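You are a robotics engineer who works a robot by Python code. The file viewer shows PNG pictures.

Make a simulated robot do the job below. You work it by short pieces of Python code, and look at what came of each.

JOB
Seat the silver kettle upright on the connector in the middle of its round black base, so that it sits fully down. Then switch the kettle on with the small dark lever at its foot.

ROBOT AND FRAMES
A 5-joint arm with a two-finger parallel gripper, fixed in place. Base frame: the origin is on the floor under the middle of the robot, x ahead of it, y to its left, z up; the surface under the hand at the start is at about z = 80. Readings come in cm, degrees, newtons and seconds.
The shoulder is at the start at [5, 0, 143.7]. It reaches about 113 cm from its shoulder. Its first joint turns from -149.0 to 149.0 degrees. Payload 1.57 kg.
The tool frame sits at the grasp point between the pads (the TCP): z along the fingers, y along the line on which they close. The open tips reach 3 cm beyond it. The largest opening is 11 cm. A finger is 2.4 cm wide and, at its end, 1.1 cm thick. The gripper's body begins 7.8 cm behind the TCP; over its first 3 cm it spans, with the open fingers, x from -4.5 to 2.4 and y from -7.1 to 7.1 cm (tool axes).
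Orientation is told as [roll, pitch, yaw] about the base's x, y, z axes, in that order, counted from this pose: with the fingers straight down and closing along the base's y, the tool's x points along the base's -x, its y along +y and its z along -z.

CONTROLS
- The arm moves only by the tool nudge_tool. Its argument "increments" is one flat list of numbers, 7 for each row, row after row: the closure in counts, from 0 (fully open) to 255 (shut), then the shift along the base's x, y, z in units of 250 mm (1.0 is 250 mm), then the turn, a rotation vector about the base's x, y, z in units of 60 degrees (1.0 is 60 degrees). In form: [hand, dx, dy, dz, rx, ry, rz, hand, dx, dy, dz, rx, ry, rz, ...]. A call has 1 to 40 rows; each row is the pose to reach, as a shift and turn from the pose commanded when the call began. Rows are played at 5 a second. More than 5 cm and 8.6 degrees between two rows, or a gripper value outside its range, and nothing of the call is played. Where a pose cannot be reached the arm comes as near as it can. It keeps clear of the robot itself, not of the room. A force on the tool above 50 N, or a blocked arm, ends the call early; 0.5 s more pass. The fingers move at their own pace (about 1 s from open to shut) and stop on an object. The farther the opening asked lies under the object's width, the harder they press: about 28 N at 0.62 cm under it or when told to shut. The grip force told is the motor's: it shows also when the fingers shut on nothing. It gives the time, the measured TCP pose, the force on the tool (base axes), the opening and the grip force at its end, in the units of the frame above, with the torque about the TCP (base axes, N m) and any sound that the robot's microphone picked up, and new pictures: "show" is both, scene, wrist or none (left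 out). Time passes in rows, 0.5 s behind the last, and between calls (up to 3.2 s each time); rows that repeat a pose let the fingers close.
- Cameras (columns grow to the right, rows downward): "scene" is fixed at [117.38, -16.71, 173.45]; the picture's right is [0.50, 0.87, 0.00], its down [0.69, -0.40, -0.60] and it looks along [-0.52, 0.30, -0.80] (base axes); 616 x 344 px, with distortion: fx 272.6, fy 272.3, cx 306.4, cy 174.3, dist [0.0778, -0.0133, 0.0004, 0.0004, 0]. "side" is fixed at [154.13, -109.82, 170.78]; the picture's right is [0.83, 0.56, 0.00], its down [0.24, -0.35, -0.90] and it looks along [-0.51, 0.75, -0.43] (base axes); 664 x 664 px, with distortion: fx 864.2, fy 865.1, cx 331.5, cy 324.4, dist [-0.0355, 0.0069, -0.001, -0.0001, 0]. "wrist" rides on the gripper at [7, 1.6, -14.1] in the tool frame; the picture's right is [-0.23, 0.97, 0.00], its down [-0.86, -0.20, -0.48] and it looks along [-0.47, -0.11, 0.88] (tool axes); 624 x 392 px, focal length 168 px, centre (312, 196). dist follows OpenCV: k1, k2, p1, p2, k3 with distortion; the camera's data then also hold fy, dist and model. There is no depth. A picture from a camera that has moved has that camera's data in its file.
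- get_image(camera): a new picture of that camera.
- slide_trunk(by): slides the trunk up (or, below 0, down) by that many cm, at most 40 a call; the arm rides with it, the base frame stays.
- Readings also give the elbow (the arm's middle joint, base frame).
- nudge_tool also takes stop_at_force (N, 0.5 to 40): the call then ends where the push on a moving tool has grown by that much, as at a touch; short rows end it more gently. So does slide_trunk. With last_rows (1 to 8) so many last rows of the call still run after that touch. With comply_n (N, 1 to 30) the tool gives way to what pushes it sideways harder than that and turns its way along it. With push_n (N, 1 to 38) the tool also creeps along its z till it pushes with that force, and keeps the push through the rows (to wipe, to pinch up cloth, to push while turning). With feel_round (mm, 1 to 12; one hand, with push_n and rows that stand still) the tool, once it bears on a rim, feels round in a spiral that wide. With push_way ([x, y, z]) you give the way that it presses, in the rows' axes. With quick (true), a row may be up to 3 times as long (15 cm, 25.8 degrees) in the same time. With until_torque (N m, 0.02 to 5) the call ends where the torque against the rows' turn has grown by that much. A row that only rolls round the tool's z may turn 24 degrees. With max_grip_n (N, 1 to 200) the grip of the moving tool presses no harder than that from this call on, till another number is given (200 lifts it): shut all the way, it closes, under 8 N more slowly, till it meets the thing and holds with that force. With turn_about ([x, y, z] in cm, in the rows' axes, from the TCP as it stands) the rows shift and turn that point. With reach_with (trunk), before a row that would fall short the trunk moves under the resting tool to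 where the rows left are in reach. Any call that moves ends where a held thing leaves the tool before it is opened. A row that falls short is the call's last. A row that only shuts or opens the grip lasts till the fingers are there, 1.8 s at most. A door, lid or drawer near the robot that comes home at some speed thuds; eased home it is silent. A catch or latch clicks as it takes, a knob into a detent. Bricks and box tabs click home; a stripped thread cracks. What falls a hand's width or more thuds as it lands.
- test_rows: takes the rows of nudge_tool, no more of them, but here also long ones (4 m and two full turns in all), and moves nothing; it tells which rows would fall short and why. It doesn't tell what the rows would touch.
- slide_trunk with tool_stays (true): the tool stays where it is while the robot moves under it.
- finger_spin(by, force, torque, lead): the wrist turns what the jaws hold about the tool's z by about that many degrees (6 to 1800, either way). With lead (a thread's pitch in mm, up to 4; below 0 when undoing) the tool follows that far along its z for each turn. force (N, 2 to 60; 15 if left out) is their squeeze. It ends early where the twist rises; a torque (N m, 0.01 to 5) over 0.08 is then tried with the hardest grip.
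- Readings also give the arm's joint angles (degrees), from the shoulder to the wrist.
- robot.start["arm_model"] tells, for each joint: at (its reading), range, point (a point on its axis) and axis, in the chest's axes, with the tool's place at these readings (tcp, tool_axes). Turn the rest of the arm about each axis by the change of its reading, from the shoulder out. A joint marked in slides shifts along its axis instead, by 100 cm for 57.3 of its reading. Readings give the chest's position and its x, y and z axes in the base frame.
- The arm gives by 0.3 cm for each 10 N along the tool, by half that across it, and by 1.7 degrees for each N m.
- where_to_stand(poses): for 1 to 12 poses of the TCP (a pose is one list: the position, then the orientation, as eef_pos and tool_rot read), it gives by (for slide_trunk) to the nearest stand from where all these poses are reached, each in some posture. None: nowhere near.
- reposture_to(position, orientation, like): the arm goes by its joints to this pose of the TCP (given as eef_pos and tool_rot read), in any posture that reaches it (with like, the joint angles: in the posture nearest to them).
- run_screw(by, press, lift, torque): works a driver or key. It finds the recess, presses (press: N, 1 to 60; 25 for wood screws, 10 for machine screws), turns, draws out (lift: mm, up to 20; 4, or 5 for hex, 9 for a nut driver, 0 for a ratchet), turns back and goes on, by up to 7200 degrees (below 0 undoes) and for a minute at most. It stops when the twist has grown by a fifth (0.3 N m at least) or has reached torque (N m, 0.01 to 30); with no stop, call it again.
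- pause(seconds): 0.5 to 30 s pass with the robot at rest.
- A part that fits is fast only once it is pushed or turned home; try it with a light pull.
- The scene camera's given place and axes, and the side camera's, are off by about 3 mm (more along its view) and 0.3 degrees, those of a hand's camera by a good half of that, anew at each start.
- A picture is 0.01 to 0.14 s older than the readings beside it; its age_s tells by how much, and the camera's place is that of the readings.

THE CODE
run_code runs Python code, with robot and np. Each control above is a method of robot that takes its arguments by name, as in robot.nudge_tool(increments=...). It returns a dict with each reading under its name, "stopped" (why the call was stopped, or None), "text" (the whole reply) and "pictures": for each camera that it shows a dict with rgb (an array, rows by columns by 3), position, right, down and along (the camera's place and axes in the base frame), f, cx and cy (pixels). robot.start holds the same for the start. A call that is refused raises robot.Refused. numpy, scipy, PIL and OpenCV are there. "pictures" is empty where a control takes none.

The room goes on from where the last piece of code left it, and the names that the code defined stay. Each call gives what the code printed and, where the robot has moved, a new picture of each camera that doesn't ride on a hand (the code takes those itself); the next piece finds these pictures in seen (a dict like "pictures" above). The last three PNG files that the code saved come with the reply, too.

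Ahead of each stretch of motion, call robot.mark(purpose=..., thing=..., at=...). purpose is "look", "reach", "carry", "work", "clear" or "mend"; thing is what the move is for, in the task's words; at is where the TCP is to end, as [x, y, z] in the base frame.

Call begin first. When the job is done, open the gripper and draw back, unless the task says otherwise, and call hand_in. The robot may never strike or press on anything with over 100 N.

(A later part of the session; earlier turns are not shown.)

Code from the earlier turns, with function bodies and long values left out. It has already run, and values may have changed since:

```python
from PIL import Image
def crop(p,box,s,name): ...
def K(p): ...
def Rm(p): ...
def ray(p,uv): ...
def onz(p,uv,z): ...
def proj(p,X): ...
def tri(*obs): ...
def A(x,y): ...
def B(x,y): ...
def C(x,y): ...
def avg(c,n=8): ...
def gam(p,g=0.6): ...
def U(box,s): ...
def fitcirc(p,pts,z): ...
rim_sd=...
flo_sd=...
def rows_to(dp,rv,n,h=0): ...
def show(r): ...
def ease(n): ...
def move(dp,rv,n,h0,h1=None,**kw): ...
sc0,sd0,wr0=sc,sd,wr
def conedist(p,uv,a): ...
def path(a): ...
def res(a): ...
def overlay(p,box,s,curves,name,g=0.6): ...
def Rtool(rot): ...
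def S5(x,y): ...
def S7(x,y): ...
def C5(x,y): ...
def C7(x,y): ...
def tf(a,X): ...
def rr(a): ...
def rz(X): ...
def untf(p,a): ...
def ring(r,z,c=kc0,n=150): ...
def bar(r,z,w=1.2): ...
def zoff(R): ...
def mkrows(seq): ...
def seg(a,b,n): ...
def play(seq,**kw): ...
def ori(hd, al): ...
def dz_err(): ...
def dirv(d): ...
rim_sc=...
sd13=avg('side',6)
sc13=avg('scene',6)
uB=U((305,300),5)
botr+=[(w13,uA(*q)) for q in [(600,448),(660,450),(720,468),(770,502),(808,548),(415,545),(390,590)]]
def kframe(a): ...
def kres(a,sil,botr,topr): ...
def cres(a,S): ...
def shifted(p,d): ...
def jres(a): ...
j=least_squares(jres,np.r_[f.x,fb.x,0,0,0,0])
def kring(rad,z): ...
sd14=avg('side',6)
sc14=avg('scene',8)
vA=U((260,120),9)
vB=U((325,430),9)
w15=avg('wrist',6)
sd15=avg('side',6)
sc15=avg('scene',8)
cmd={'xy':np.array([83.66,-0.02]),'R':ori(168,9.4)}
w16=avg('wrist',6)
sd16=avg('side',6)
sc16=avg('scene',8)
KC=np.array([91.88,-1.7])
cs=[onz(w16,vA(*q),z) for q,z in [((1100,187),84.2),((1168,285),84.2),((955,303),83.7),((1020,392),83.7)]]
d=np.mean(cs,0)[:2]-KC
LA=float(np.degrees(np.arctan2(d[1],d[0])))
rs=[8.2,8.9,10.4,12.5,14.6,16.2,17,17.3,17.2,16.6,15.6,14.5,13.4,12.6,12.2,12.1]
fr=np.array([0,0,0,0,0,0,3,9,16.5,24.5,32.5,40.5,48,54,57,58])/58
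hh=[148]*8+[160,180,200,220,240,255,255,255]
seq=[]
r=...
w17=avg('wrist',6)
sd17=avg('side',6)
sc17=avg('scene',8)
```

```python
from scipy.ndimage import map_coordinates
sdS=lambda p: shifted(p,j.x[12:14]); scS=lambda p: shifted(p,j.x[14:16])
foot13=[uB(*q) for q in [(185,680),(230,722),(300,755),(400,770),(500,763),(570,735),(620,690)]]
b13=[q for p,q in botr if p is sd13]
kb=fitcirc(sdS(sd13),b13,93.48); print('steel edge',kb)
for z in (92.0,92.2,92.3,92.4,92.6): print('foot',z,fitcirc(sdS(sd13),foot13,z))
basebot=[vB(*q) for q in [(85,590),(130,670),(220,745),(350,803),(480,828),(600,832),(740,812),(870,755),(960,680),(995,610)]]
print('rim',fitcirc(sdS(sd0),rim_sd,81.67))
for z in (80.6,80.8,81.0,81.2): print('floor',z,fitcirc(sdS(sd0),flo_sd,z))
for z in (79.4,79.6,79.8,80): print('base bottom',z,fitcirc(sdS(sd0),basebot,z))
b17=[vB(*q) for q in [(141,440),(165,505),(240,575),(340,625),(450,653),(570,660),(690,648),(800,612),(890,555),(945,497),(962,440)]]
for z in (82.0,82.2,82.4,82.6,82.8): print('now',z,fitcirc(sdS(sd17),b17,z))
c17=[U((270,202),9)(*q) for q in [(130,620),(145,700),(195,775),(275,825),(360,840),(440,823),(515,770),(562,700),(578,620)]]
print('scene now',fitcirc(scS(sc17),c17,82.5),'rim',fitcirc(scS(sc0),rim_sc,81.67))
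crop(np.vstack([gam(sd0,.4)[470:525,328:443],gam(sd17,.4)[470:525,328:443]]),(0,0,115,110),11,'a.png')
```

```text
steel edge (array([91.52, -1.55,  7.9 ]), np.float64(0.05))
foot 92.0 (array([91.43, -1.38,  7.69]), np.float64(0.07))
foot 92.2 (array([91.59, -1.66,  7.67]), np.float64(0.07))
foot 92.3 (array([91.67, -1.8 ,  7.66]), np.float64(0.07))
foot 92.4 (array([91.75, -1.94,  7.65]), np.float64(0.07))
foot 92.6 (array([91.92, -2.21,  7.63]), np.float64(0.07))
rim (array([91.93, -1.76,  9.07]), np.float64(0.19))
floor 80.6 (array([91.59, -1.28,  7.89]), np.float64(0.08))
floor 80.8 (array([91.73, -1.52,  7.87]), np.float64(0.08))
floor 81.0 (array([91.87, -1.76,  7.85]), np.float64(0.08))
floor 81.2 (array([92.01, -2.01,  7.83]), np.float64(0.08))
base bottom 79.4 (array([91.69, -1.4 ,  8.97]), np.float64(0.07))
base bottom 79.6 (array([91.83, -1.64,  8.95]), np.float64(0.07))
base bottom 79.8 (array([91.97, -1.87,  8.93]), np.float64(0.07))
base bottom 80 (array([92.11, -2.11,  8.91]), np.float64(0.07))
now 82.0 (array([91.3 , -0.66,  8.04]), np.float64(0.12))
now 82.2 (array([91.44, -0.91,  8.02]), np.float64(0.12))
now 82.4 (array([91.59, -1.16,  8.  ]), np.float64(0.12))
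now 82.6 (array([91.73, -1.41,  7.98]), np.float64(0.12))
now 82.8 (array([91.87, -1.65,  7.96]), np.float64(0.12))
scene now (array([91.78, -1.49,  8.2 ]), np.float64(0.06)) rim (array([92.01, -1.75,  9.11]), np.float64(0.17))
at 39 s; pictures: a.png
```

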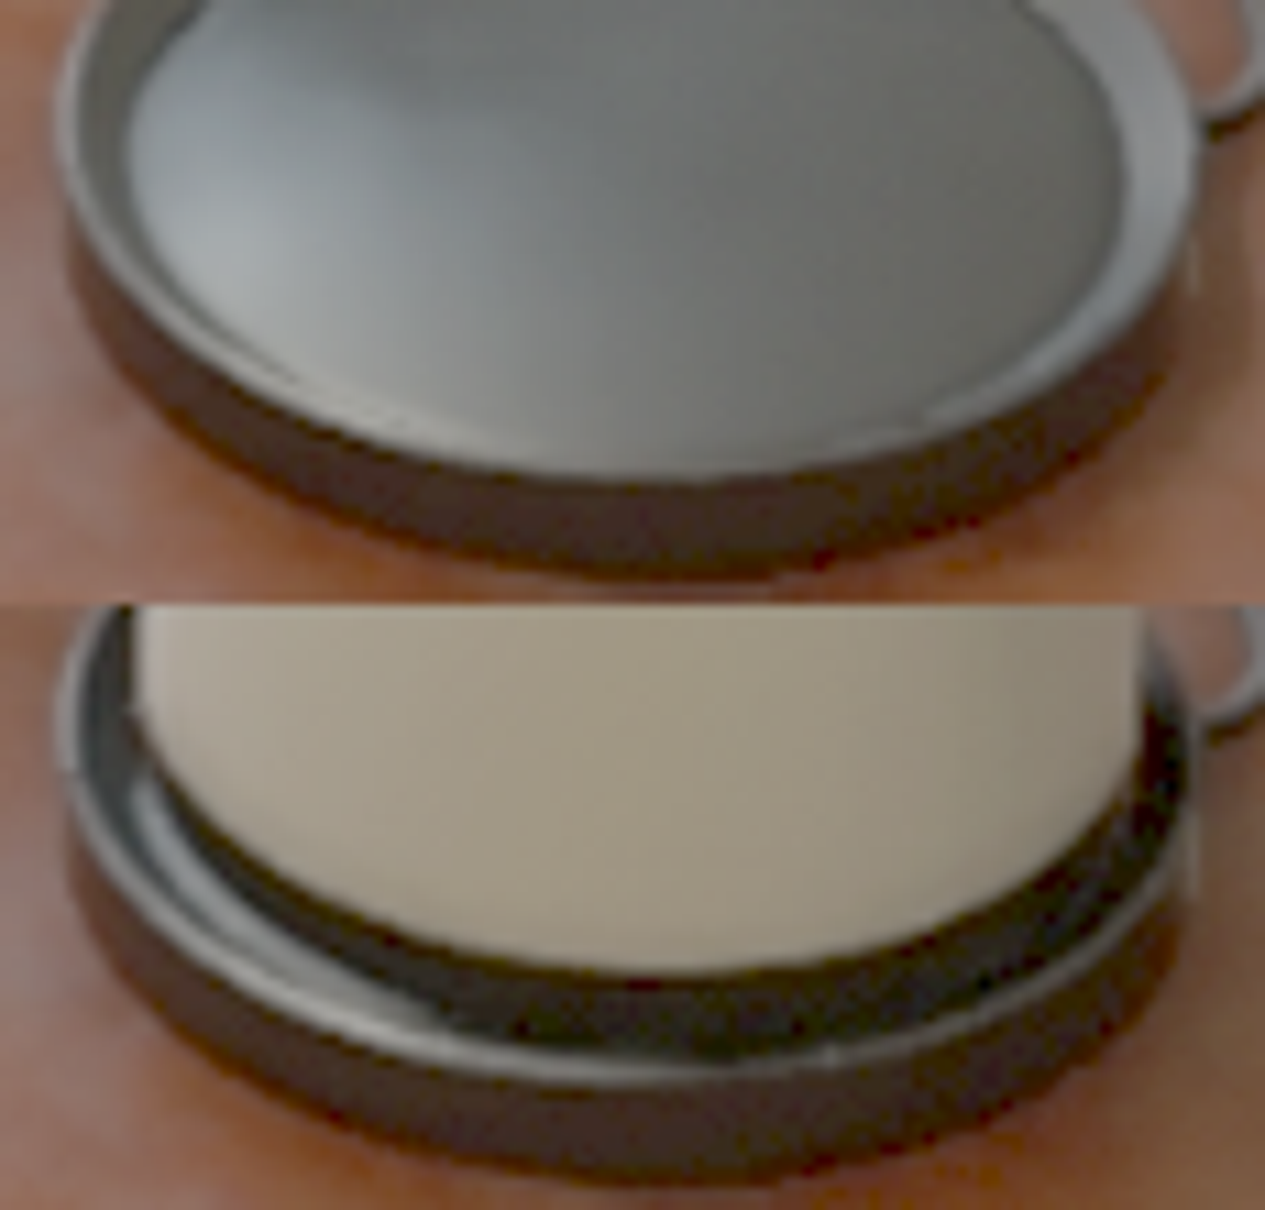

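```python
from scipy.ndimage import gaussian_filter
def hp(p,box):
    g=p['rgb'].astype(float).mean(2); g=np.log(g+3); h=gaussian_filter(g,0.6)-gaussian_filter(g,2.5)
    return np.clip(128+h[box[1]:box[3],box[0]:box[2]]*1200,0,255).astype(np.uint8)
Image.fromarray(np.hstack([hp(sd0,(325,445,445,525)),hp(sc0,(270,232,350,312))])).resize((1400,560),Image.BICUBIC).save('a.png')
# sub-pixel silhouette of the cone in the side view: axis lean in the air against now
def edges(p,c,zs):
    g=p['rgb'].astype(float)[:,:,1]; out=[]
    o=np.array(p['position']); v=c[:2]-o[:2]; v/=np.linalg.norm(v); t=np.array([v[1],-v[0]])
    for z in zs:
        rad=7.94-(z*1.84/17.84); mid=[]
        for sg in(-1,1):
            ss=np.linspace(rad-.7,rad+.7,57); X=np.c_[c[:2]+np.outer(sg*ss,t),np.full(57,c[2]+z)]
            uv=proj(p,X); val=map_coordinates(g,[uv[:,1],uv[:,0]],order=1); d=np.abs(np.diff(val))**2
            mid.append(sg*(d*(ss[1:]+ss[:-1])/2).sum()/d.sum())
        out.append((z,round(sum(mid)/2,2),round((mid[1]-mid[0])/2-rad,2)))
    return np.array(out).T
np.set_printoptions(linewidth=200,suppress=True)
for nm,p,z in(('air',sdS(sd13),93.48),('low',sdS(sd14),84.0),('now',sdS(sd17),82.55),('air sc',scS(sc13),93.48),('low sc',scS(sc14),84.0),('now sc',scS(sc17),82.55)):
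    print(nm);print(edges(p,np.array([91.9,-1.7,z]),np.arange(1,17,1.5)))
print('table');print(edges(sd0,np.array([48.6,41.1,81.5]),np.arange(1,17,1.5)))
```

```text
air
[[ 1.    2.5   4.    5.5   7.    8.5  10.   11.5  13.   14.5  16.  ]
 [-0.16 -0.1  -0.15 -0.03 -0.14 -0.11 -0.09 -0.07 -0.05 -0.07 -0.1 ]
 [-0.02  0.    0.04  0.2  -0.01  0.01 -0.01 -0.02 -0.02 -0.07 -0.12]]
low
[[ 1.    2.5   4.    5.5   7.    8.5  10.   11.5  13.   14.5  16.  ]
 [-0.19 -0.21 -0.13 -0.16 -0.17 -0.15 -0.14 -0.12 -0.14  0.26  0.05]
 [-0.    0.04  0.08  0.03  0.04  0.01 -0.03 -0.02 -0.05  0.35  0.1 ]]
now
[[ 1.    2.5   4.    5.5   7.    8.5  10.   11.5  13.   14.5  16.  ]
 [ 0.08  0.09  0.11  0.13  0.13  0.13  0.14  0.12  0.12  0.12  0.13]
 [ 0.04  0.04  0.04  0.02  0.01  0.01  0.02 -0.02 -0.02 -0.05 -0.1 ]]
air sc
[[ 1.    2.5   4.    5.5   7.    8.5  10.   11.5  13.   14.5  16.  ]
 [-0.12 -0.04 -0.08  0.08  0.05  0.06  0.05  0.02  0.04  0.04  0.03]
 [ 0.18  0.12  0.17  0.1   0.11  0.   -0.02  0.04 -0.14 -0.26 -0.23]]
low sc
[[ 1.    2.5   4.    5.5   7.    8.5  10.   11.5  13.   14.5  16.  ]
 [-0.05 -0.06 -0.05 -0.07 -0.12  0.11 -0.03  0.09  0.23  0.1   0.05]
 [ 0.14  0.18  0.22  0.15  0.18 -0.    0.13  0.02 -0.29 -0.3  -0.23]]
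now sc
[[ 1.    2.5   4.    5.5   7.    8.5  10.   11.5  13.   14.5  16.  ]
 [ 0.06  0.04  0.08  0.1   0.03  0.01  0.08  0.08  0.24  0.21  0.15]
 [ 0.19  0.22  0.19  0.17  0.18  0.21  0.18  0.08 -0.35 -0.24 -0.16]]
table
[[ 1.    2.5   4.    5.5   7.    8.5  10.   11.5  13.   14.5  16.  ]
 [-0.03  0.02  0.13  0.16  0.2   0.22  0.09  0.06  0.12  0.11  0.13]
 [ 0.04  0.08 -0.08 -0.11 -0.09 -0.11 -0.03  0.04 -0.02 -0.   -0.01]]
at 39 s; pictures: a.png
```

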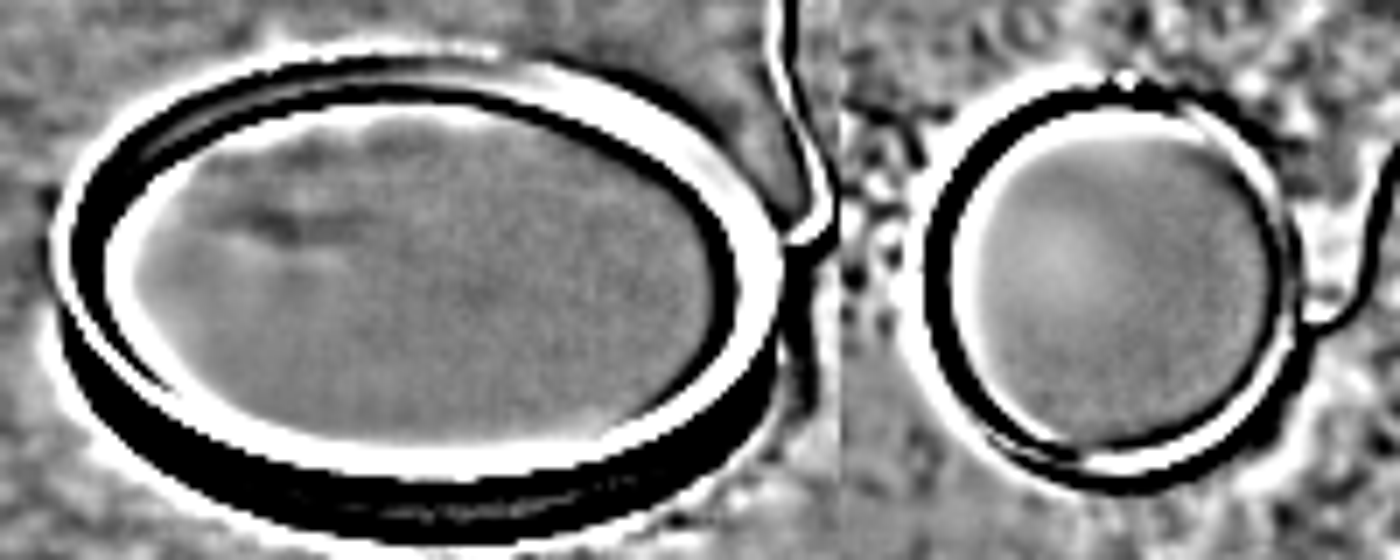

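```python
cmd={'xy':np.array([83.4,0.15]),'R':ori(168,7.75)}
KC=np.array([91.93,-1.6])
seq=[]
for rr_,f_,h_ in zip([9.2]+rs[2:],fr[1:],hh[1:]):
    th=168+(LA-168)*f_; seq.append((h_,KC+rr_*dirv(th),ori(th,7.75+2.25*f_)))
robot.mark(purpose="reach",thing="small dark lever",at=[float(seq[-1][1][0]),float(seq[-1][1][1]),87.2])
r=play(seq)
g3=r
w18=avg('wrist',6); sd18=avg('side',6); sc18=avg('scene',8)
crop(gam(w18,.5),(220,100,420,260),6,'a.png')
crop(gam(sc18,.5),(270,182,380,312),8,'c.png')
```

```text
{'stopped': None, 't': 42.3, 'eef_pos': [88.0, 9.92, 94.09], 'tool_rot': [0.1, -9.8, -71.4], 'force': [1.2, 0.4, -0.3], 'moment': [0.03, 0.03, 0.0], 'opening': 0.01, 'grip_force': 21.7, 'joint angles': [-9.5, 0.0, 0.0, 17.7, -9.7, -88.5, 81.1], "joints allow a turn about the tool's z of": [90.0, -250.0], 'trunk travel left (down, up)': [-67.0, 30.0], 'chest position': [0.03, -0.02, 117.58]}
at 42 s; pictures: scene, side, a.png, c.png
```

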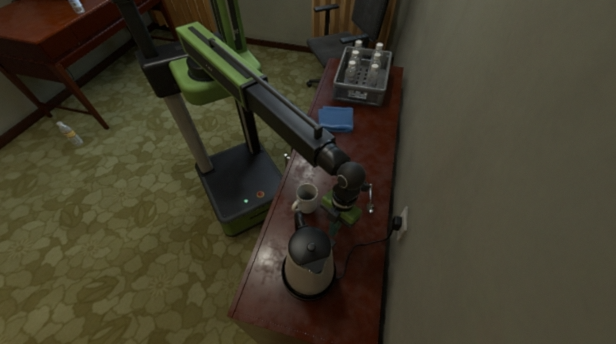

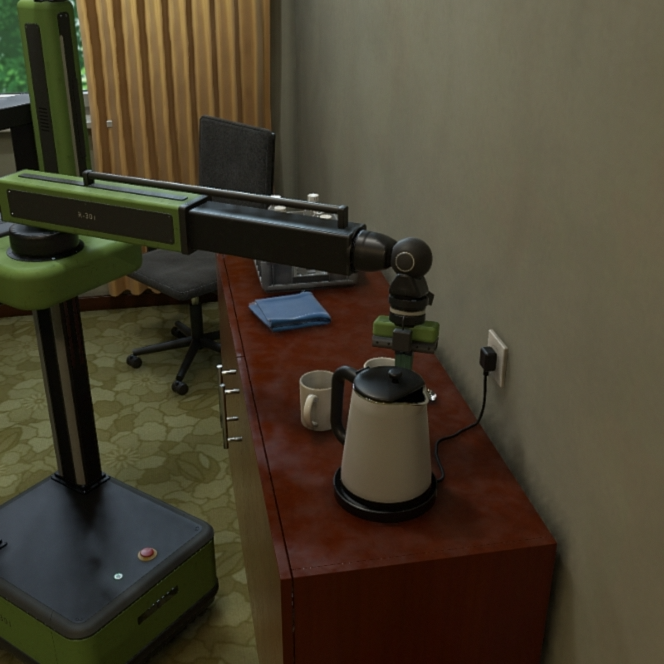

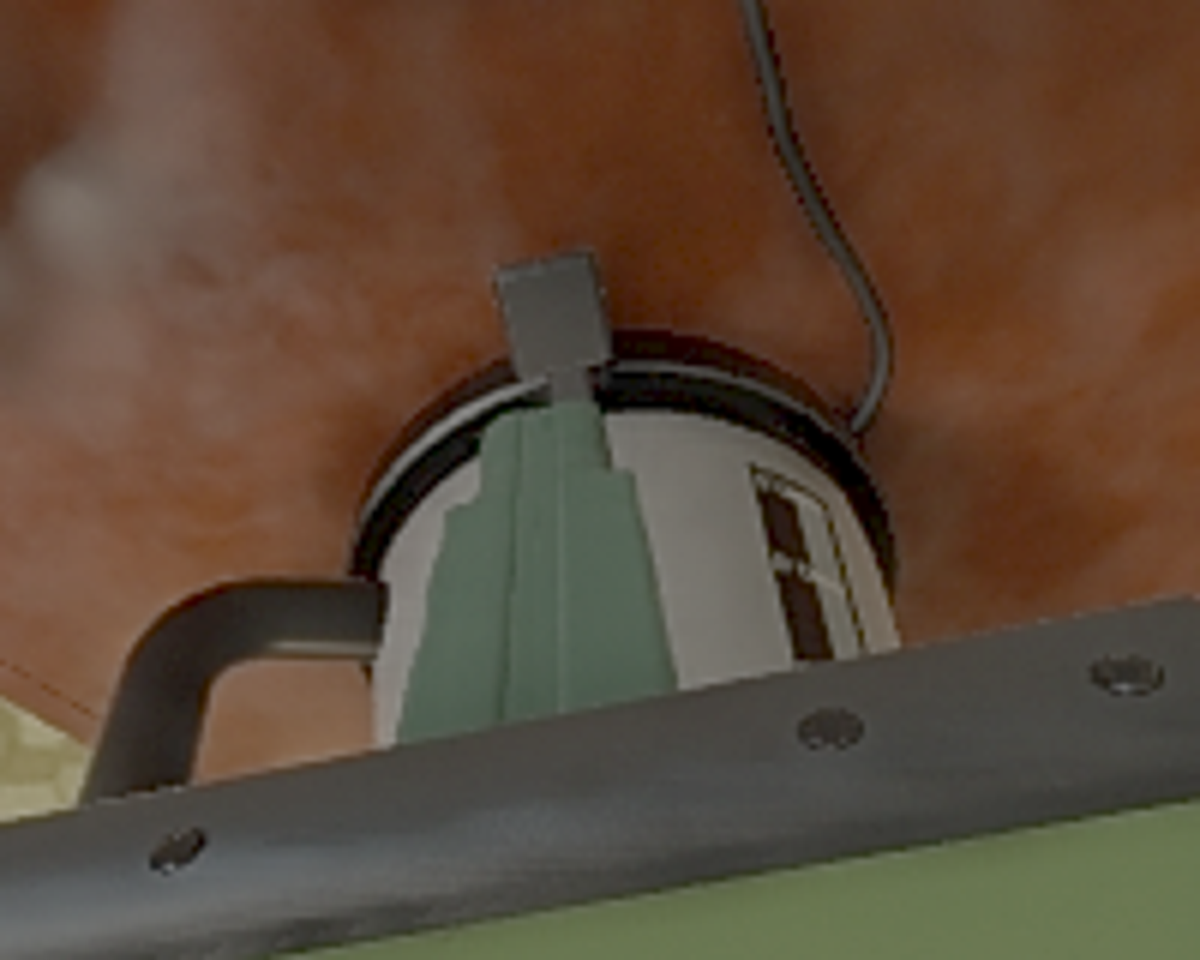

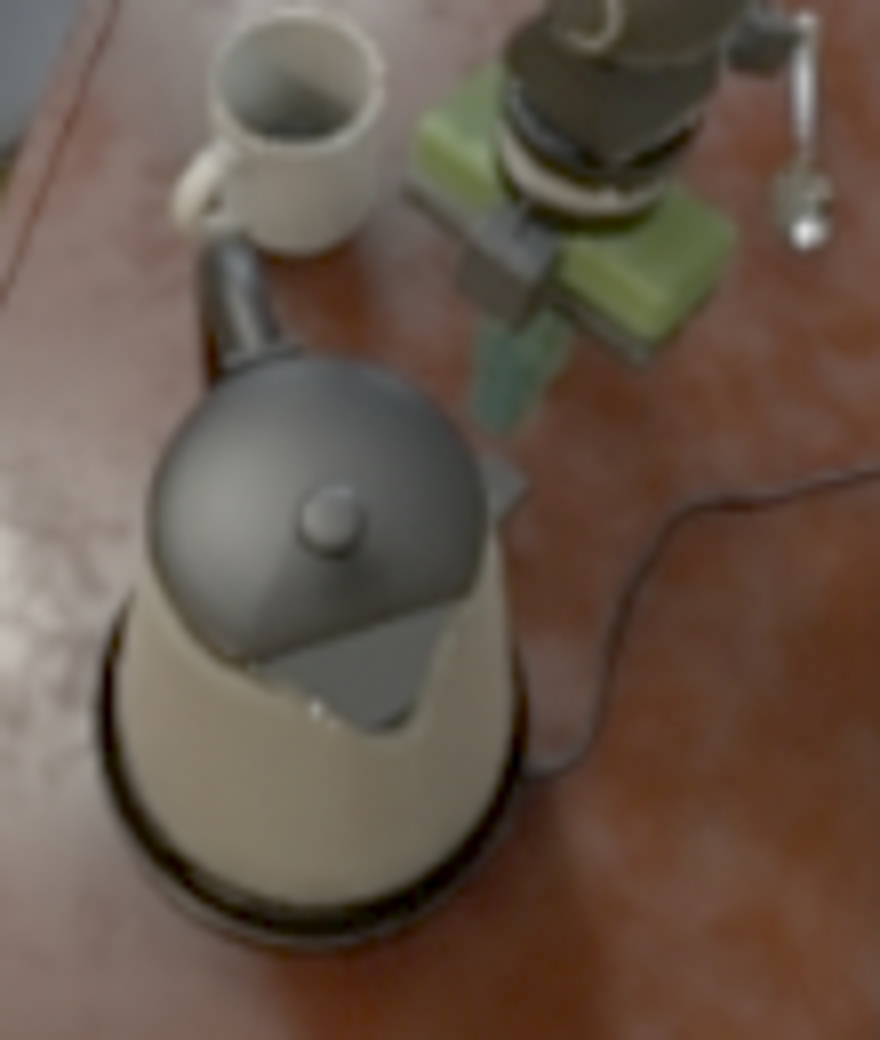

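```python
v6=U((220,100),6)
eL=np.r_[dirv(LA),0]; nL=np.array([-eL[1],eL[0],0])
def lz(X): d=np.array(X)-np.r_[KC,0]; return np.round([d@eL,d@nL,d[2]],2)
pad0=[]
for qa,qb in [((980,256),(494,269)),((1027,325),(593,251)),((882,336),(517,378)),((928,397),(612,360))]:
    X,e_=tri((w17,v6(*qa)),(w18,v6(*qb))); print(X,lz(X),e_); pad0.append(X)
T=Rtool(g3['tool_rot']);p0=np.array(g3['eef_pos'])
for x in(-1.2,1.2): print('tip',lz(p0+T@[x,0,3]))
print('block',lz(p0+T@[-4.5,0,-7.8]))
```

```text
[86.95 10.08 83.39] [12.66  0.99 83.39] [0.0, 0.0]
[89.22 10.77 83.48] [12.59 -1.38 83.48] [0.05, 0.05]
[87.72  7.4  83.72] [ 9.87  1.12 83.72] [0.03, 0.03]
[90.03  8.07 83.58] [ 9.77 -1.28 83.58] [0.04, 0.04]
tip [10.48  0.05 91.34]
tip [12.84  0.05 90.93]
block [  9.07   0.06 102.54]
at 42 s; pictures: none, as the robot has not moved
```

```python
r=robot.slide_trunk(by=-6.0); show(r); g4=r
w19=avg('wrist',6)
crop(gam(w19,.5),(260,130,380,220),10,'a.png')
```

```text
{'stopped': None, 't': 43.5, 'eef_pos': [88.01, 9.88, 88.08], 'tool_rot': [0.1, -9.8, -71.3], 'force': [0.2, 0.3, 0.7], 'moment': [-0.01, -0.04, -0.03], 'opening': 0.01, 'grip_force': 22.0, 'joint angles': [-9.5, 0.0, 0.0, 17.7, -9.7, -88.4, 81.1], 'trunk travel left (down, up)': [-61.0, 36.0], 'chest position': [0.05, -0.05, 111.43]}
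at 43 s; pictures: scene, side, a.png
```

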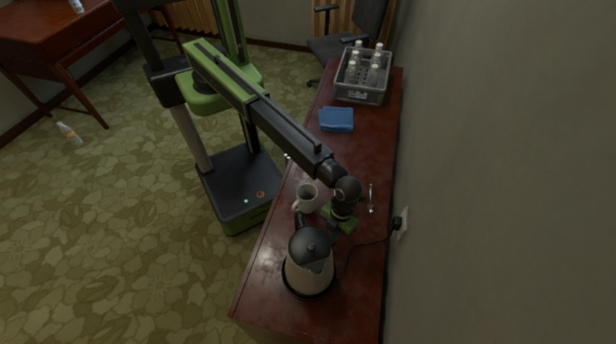

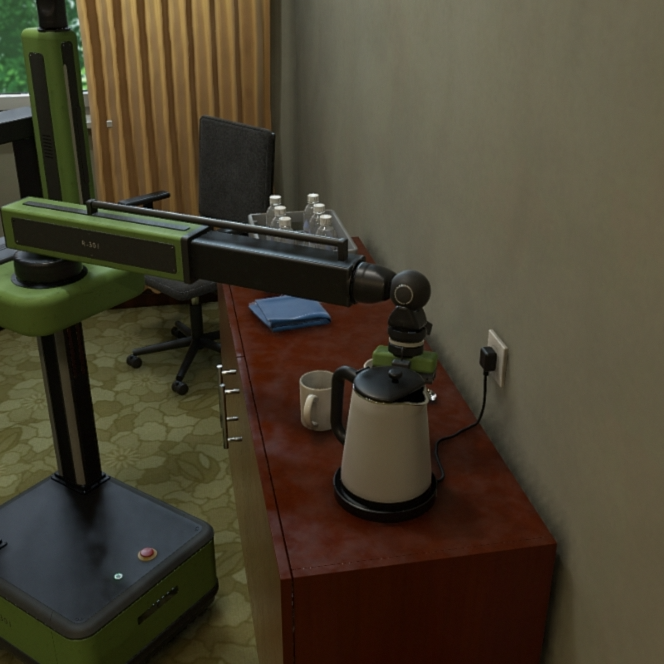

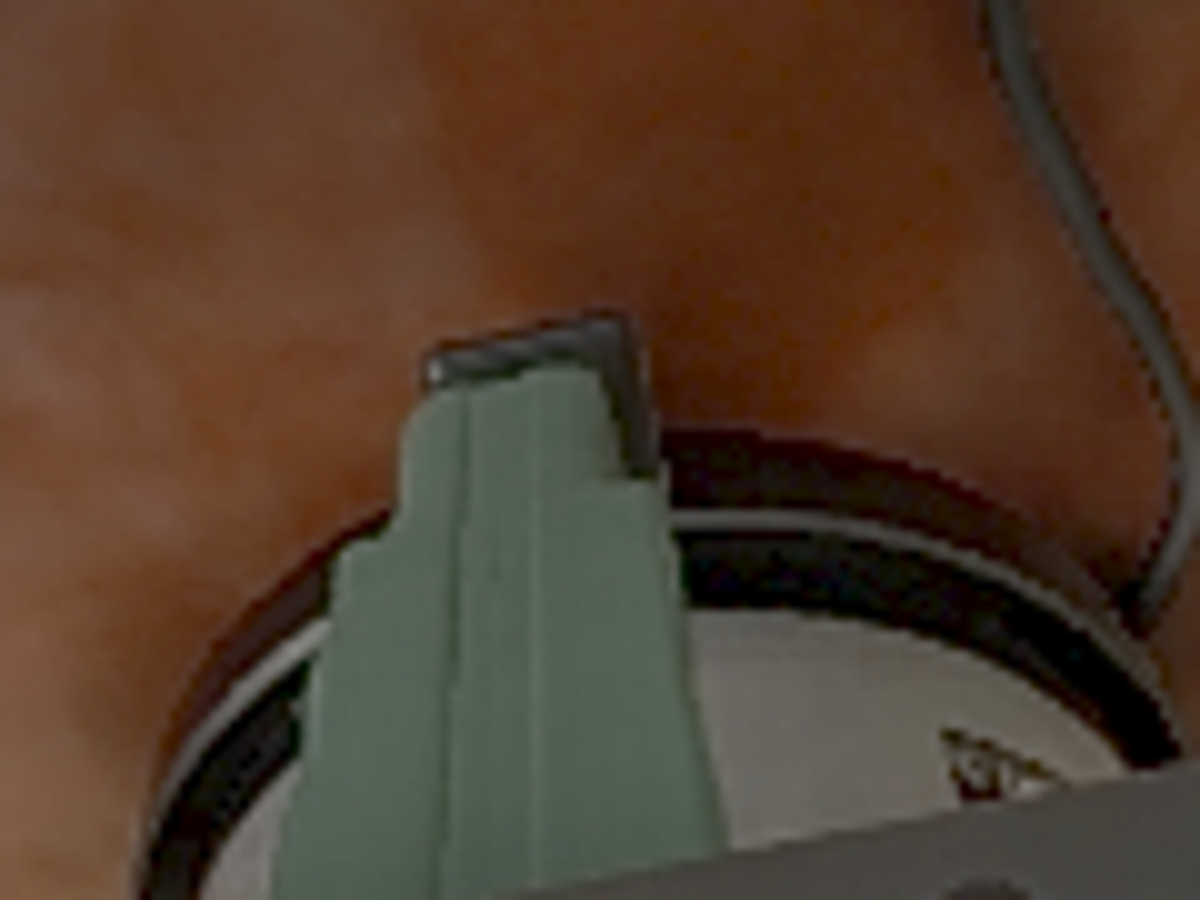

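```python
robot.mark(purpose="work",thing="small dark lever",at=[88.0,9.9,85.9])
r=robot.slide_trunk(by=-2.2,stop_at_force=9); print(r['text']); g5=r
w20=avg('wrist',6); sd20=avg('side',6); sc20=avg('scene',8)
crop(gam(w20,.5),(260,130,380,220),10,'a.png')
crop(np.hstack([gam(sd18)[350:530,320:450],gam(sd20)[350:530,320:450]]),(0,0,260,180),5,'b.png')
crop(gam(sc20,.5),(270,182,380,312),8,'c.png')
```

```text
t: 45.6
eef_pos: [87.97, 9.83, 86.04]
tool_rot: [0.0, -10.0, -71.3]
force: [0.4, 0.5, 1.7]
moment: [-0.05, -0.03, 0.0]
opening: 0.01
grip_force: 21.5
joint angles: [-9.6, 0.0, 0.0, 17.7, -9.8, -88.4, 81.1]
elbow: [77.11, 12.29, 109.58]
trunk travel left (down, up): [-59.0, 38.0]
chest position: [-0.07, 0.07, 109.41]
chest axes: [[1.0, 0.0, 0.0002], [0.0, 1.0, 0.0], [-0.0002, 0.0, 1.0]]
heard: click
stopped: the force on the tool changed by as much as was asked; the commanded pose is now the measured one
at 46 s; pictures: scene, side, a.png, b.png, c.png
```

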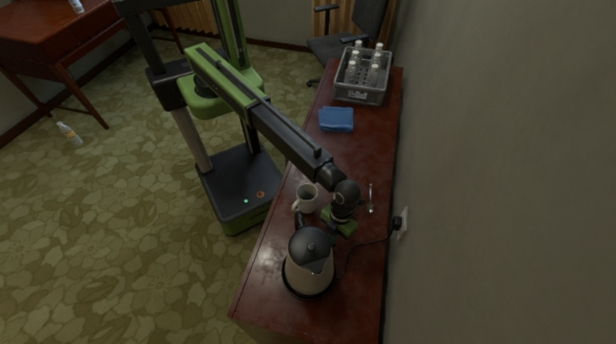

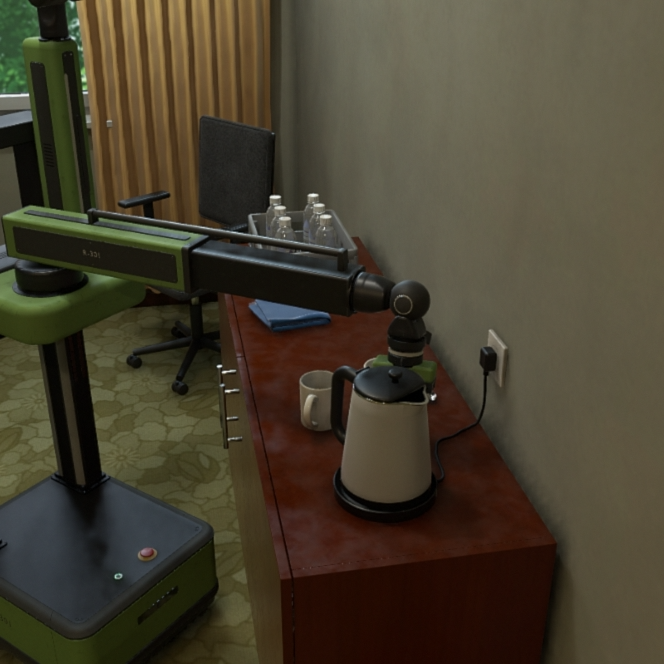

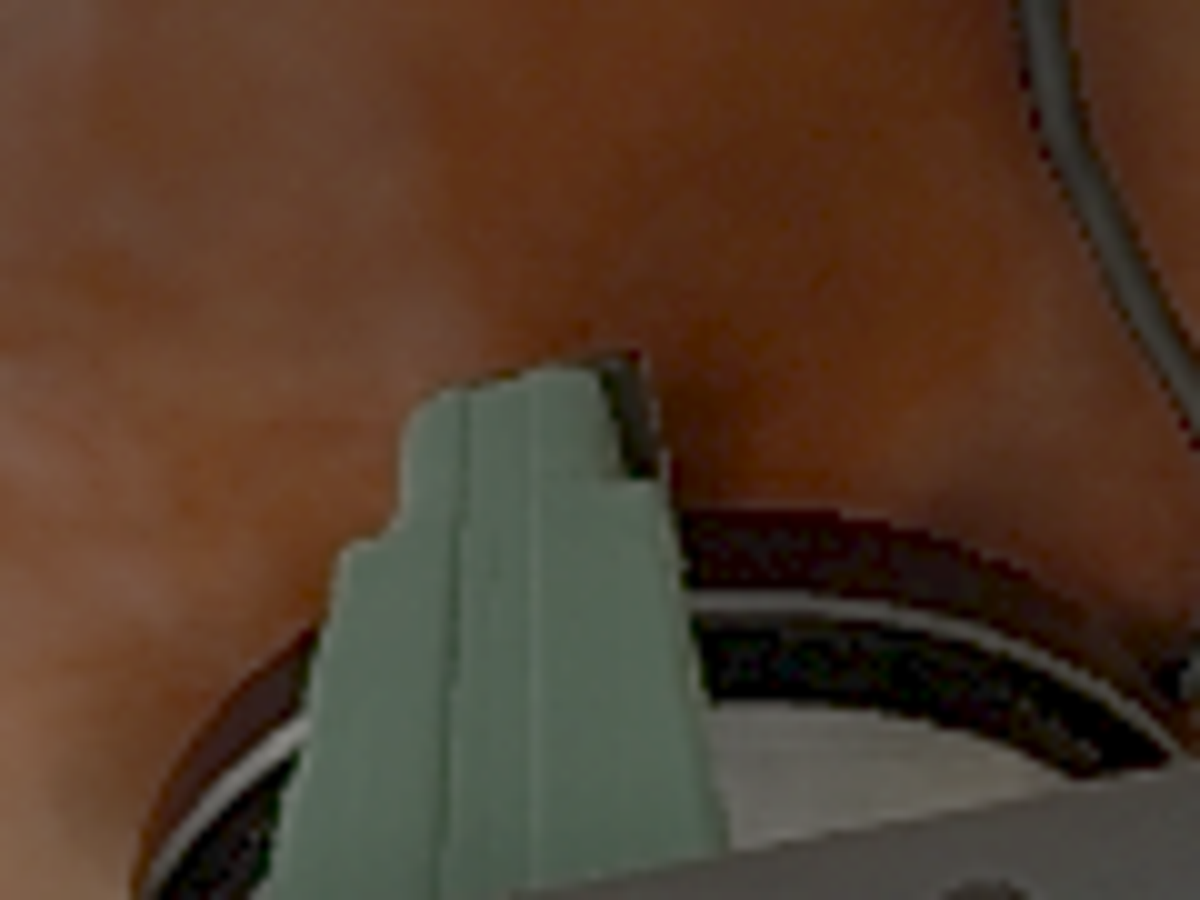

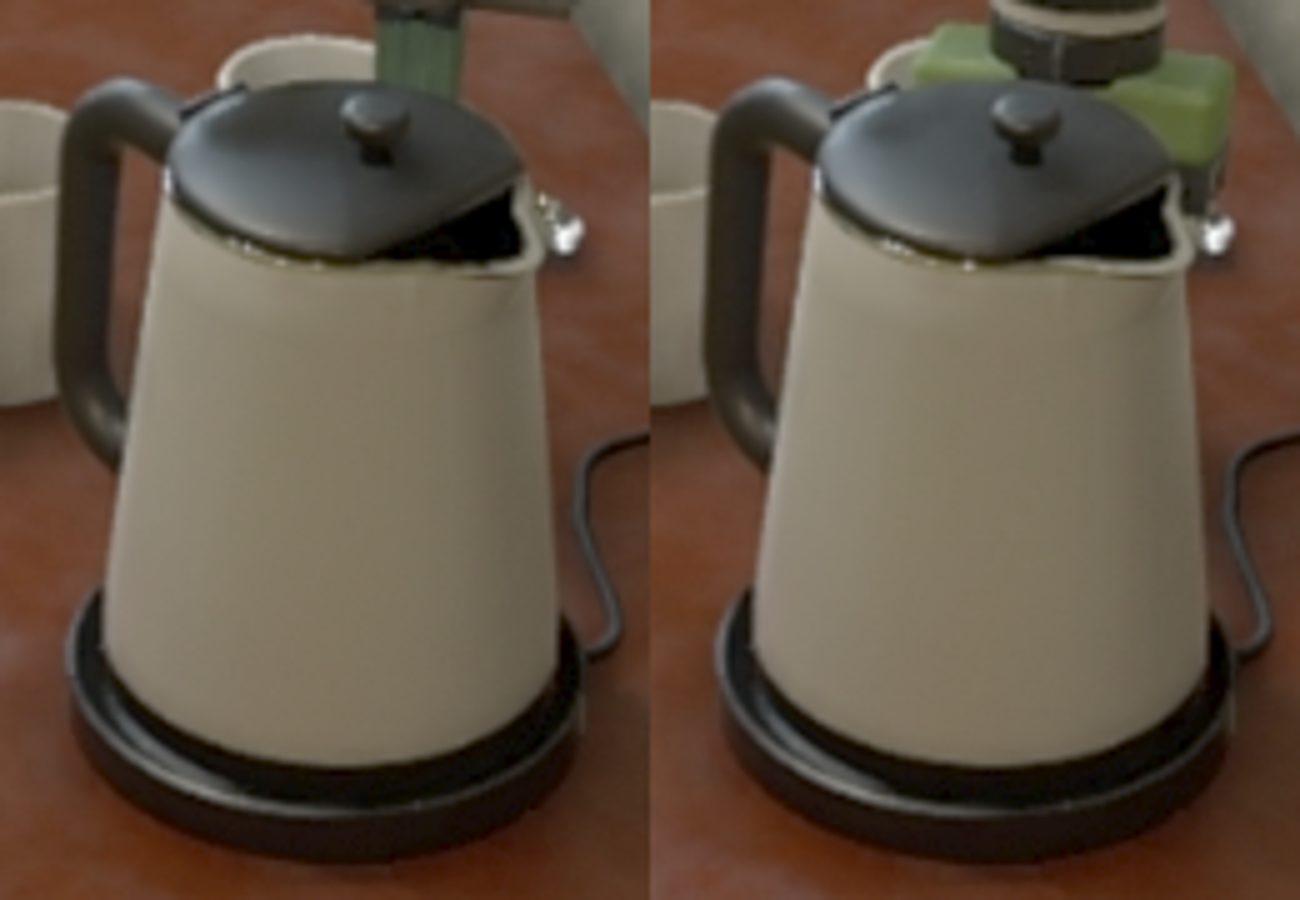

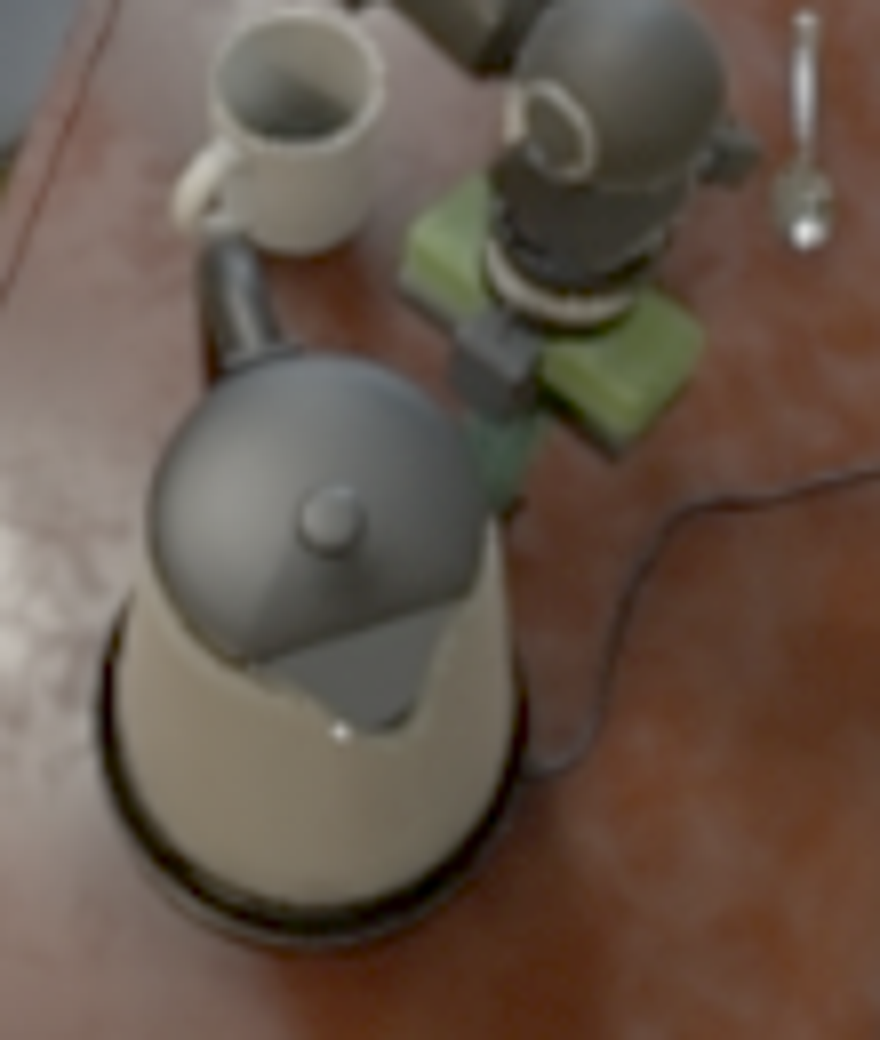

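```python
robot.mark(purpose="clear",thing="small dark lever",at=[88.0,9.9,94.1])
r=robot.slide_trunk(by=8.1); print(r['text']); g6=r
w21=avg('wrist',6); sd21=avg('side',6); sc21=avg('scene',8)
crop(np.hstack([gam(w18,.6)[125:215,275:375],gam(w21,.6)[125:215,275:375]]),(0,0,200,90),7,'a.png')
crop(np.hstack([gam(sc18)[200:310,270:360],gam(sc21)[200:310,270:360]]),(0,0,180,110),8,'c.png')
```

```text
t: 47.1
eef_pos: [88.01, 9.84, 94.19]
tool_rot: [0.0, -9.8, -71.4]
force: [-0.7, -0.8, 1.1]
moment: [-0.01, 0.01, -0.01]
opening: 0.01
grip_force: 21.6
joint angles: [-9.5, 0.0, 0.0, 17.7, -9.7, -88.5, 81.1]
elbow: [77.02, 12.03, 117.81]
trunk travel left (down, up): [-67.1, 29.9]
chest position: [-0.01, -0.02, 117.61]
chest axes: [[1.0, 0.0, 0.0], [0.0, 1.0, -0.0001], [0.0, 0.0001, 1.0]]
at 47 s; pictures: scene, side, a.png, c.png
```

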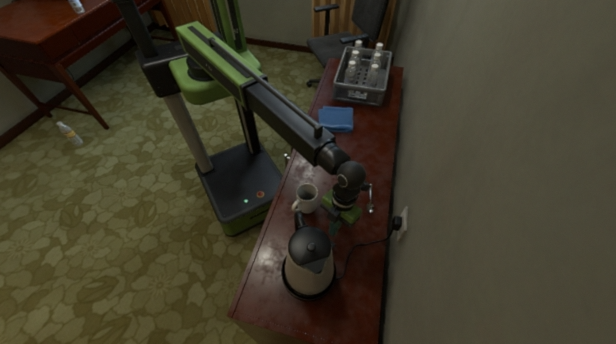

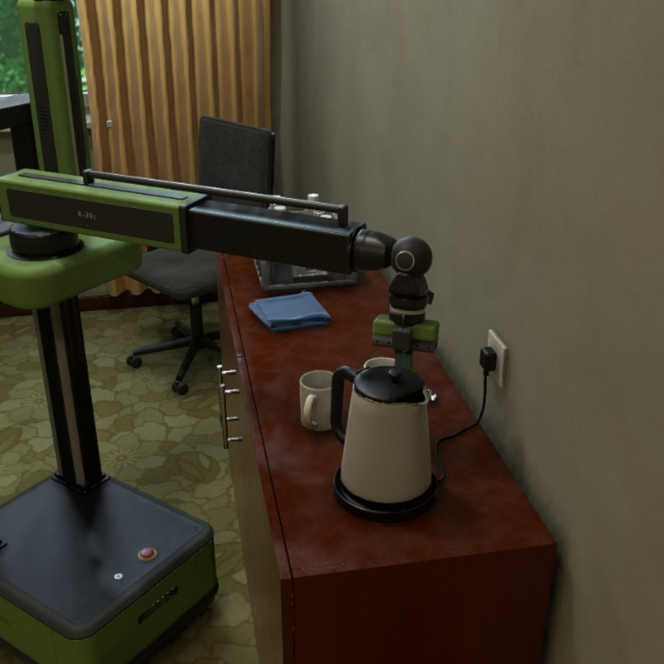

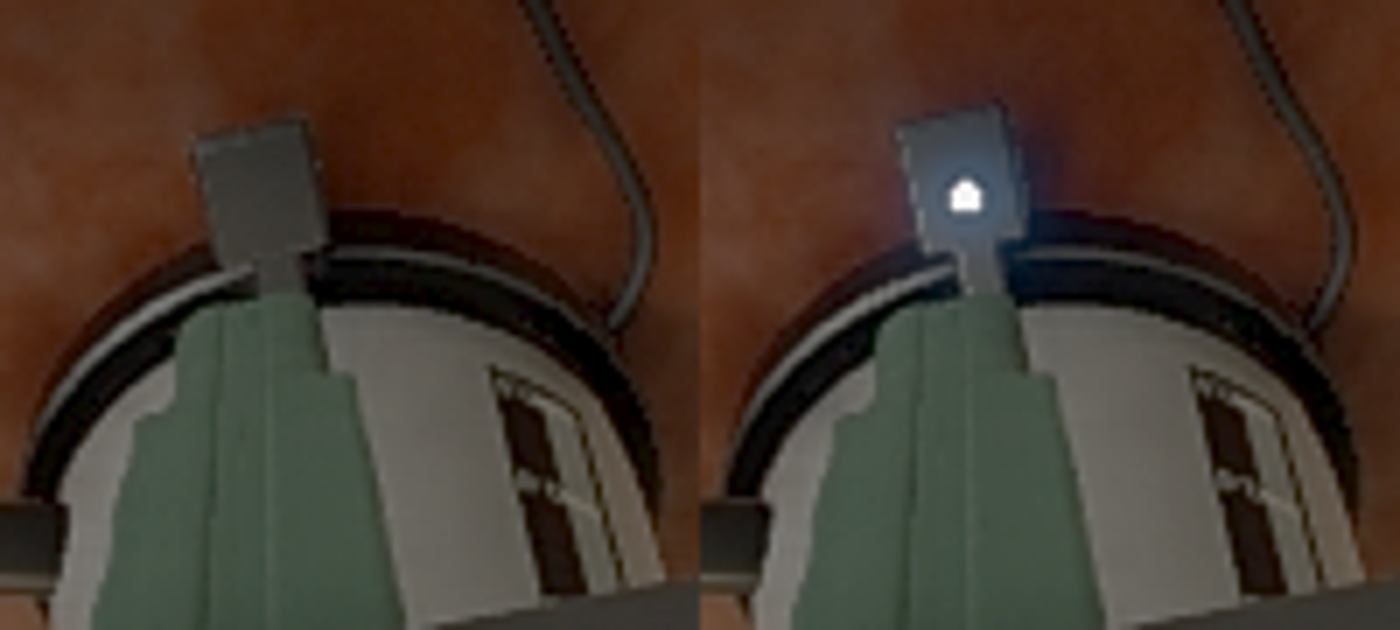

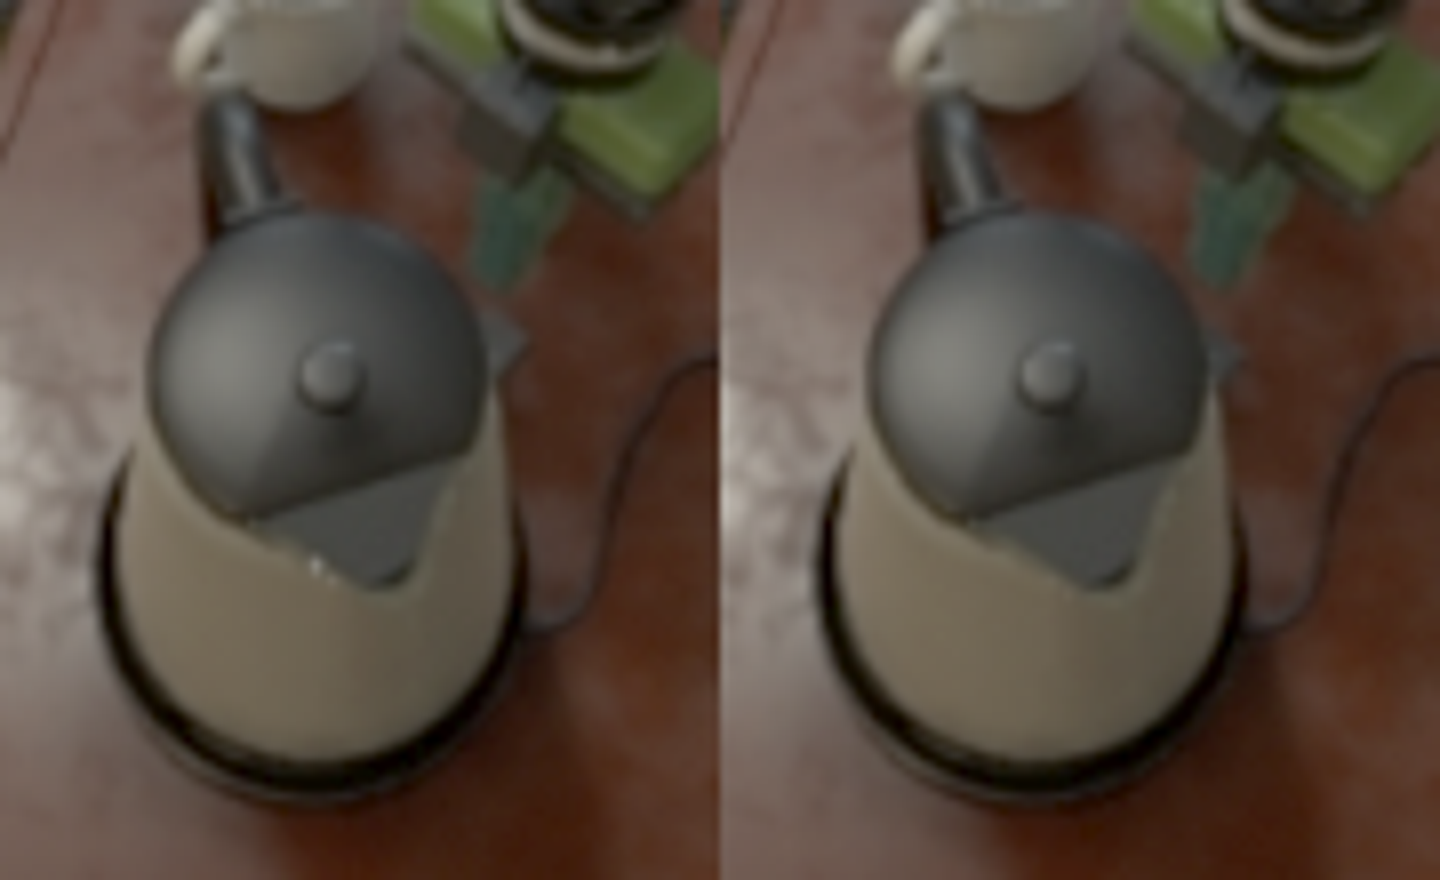

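```python
robot.mark(purpose="clear",thing="silver kettle",at=[81.0,13.0,109.0])
r=robot.slide_trunk(by=15); show(r)
cmd={'xy':np.array([88.0,9.85]),'R':ori(LA,10)}
r=play(seg((255,cmd['xy'],cmd['R']),(0,np.array([81.,13.]),cmd['R']),6))
w22=avg('wrist',4); sd22=avg('side',4); sc22=avg('scene',4)
crop(gam(w22,.7),(0,0,624,392),2,'a.png')
crop(np.hstack([gam(sd0)[180:540,230:520],gam(sd22)[180:540,230:520]]),(0,0,580,360),2,'b.png')
```

```text
{'stopped': None, 't': 49.2, 'eef_pos': [87.99, 9.96, 109.12], 'tool_rot': [0.0, -9.8, -71.4], 'force': [-0.5, 0.4, 0.0], 'moment': [0.03, -0.01, -0.01], 'opening': 0.01, 'grip_force': 21.7, 'joint angles': [-9.6, 0.0, 0.0, 17.7, -9.7, -88.5, 81.1], 'trunk travel left (down, up)': [-82.1, 14.9], 'chest position': [-0.05, 0.03, 132.63]}
{'stopped': None, 't': 50.8, 'eef_pos': [81.12, 13.05, 109.27], 'tool_rot': [0.0, -9.6, -71.5], 'force': [-0.4, -0.2, 0.3], 'moment': [-0.04, -0.01, 0.03], 'opening': 11.01, 'grip_force': 0.2, 'joint angles': [-12.7, 0.0, 0.0, 14.1, -9.6, -89.0, 84.1], "joints allow a turn about the tool's z of": [80.0, -250.0], 'trunk travel left (down, up)': [-82.1, 14.9], 'chest position': [-0.04, 0.04, 132.68]}
at 51 s; pictures: scene, side, a.png, b.png
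```

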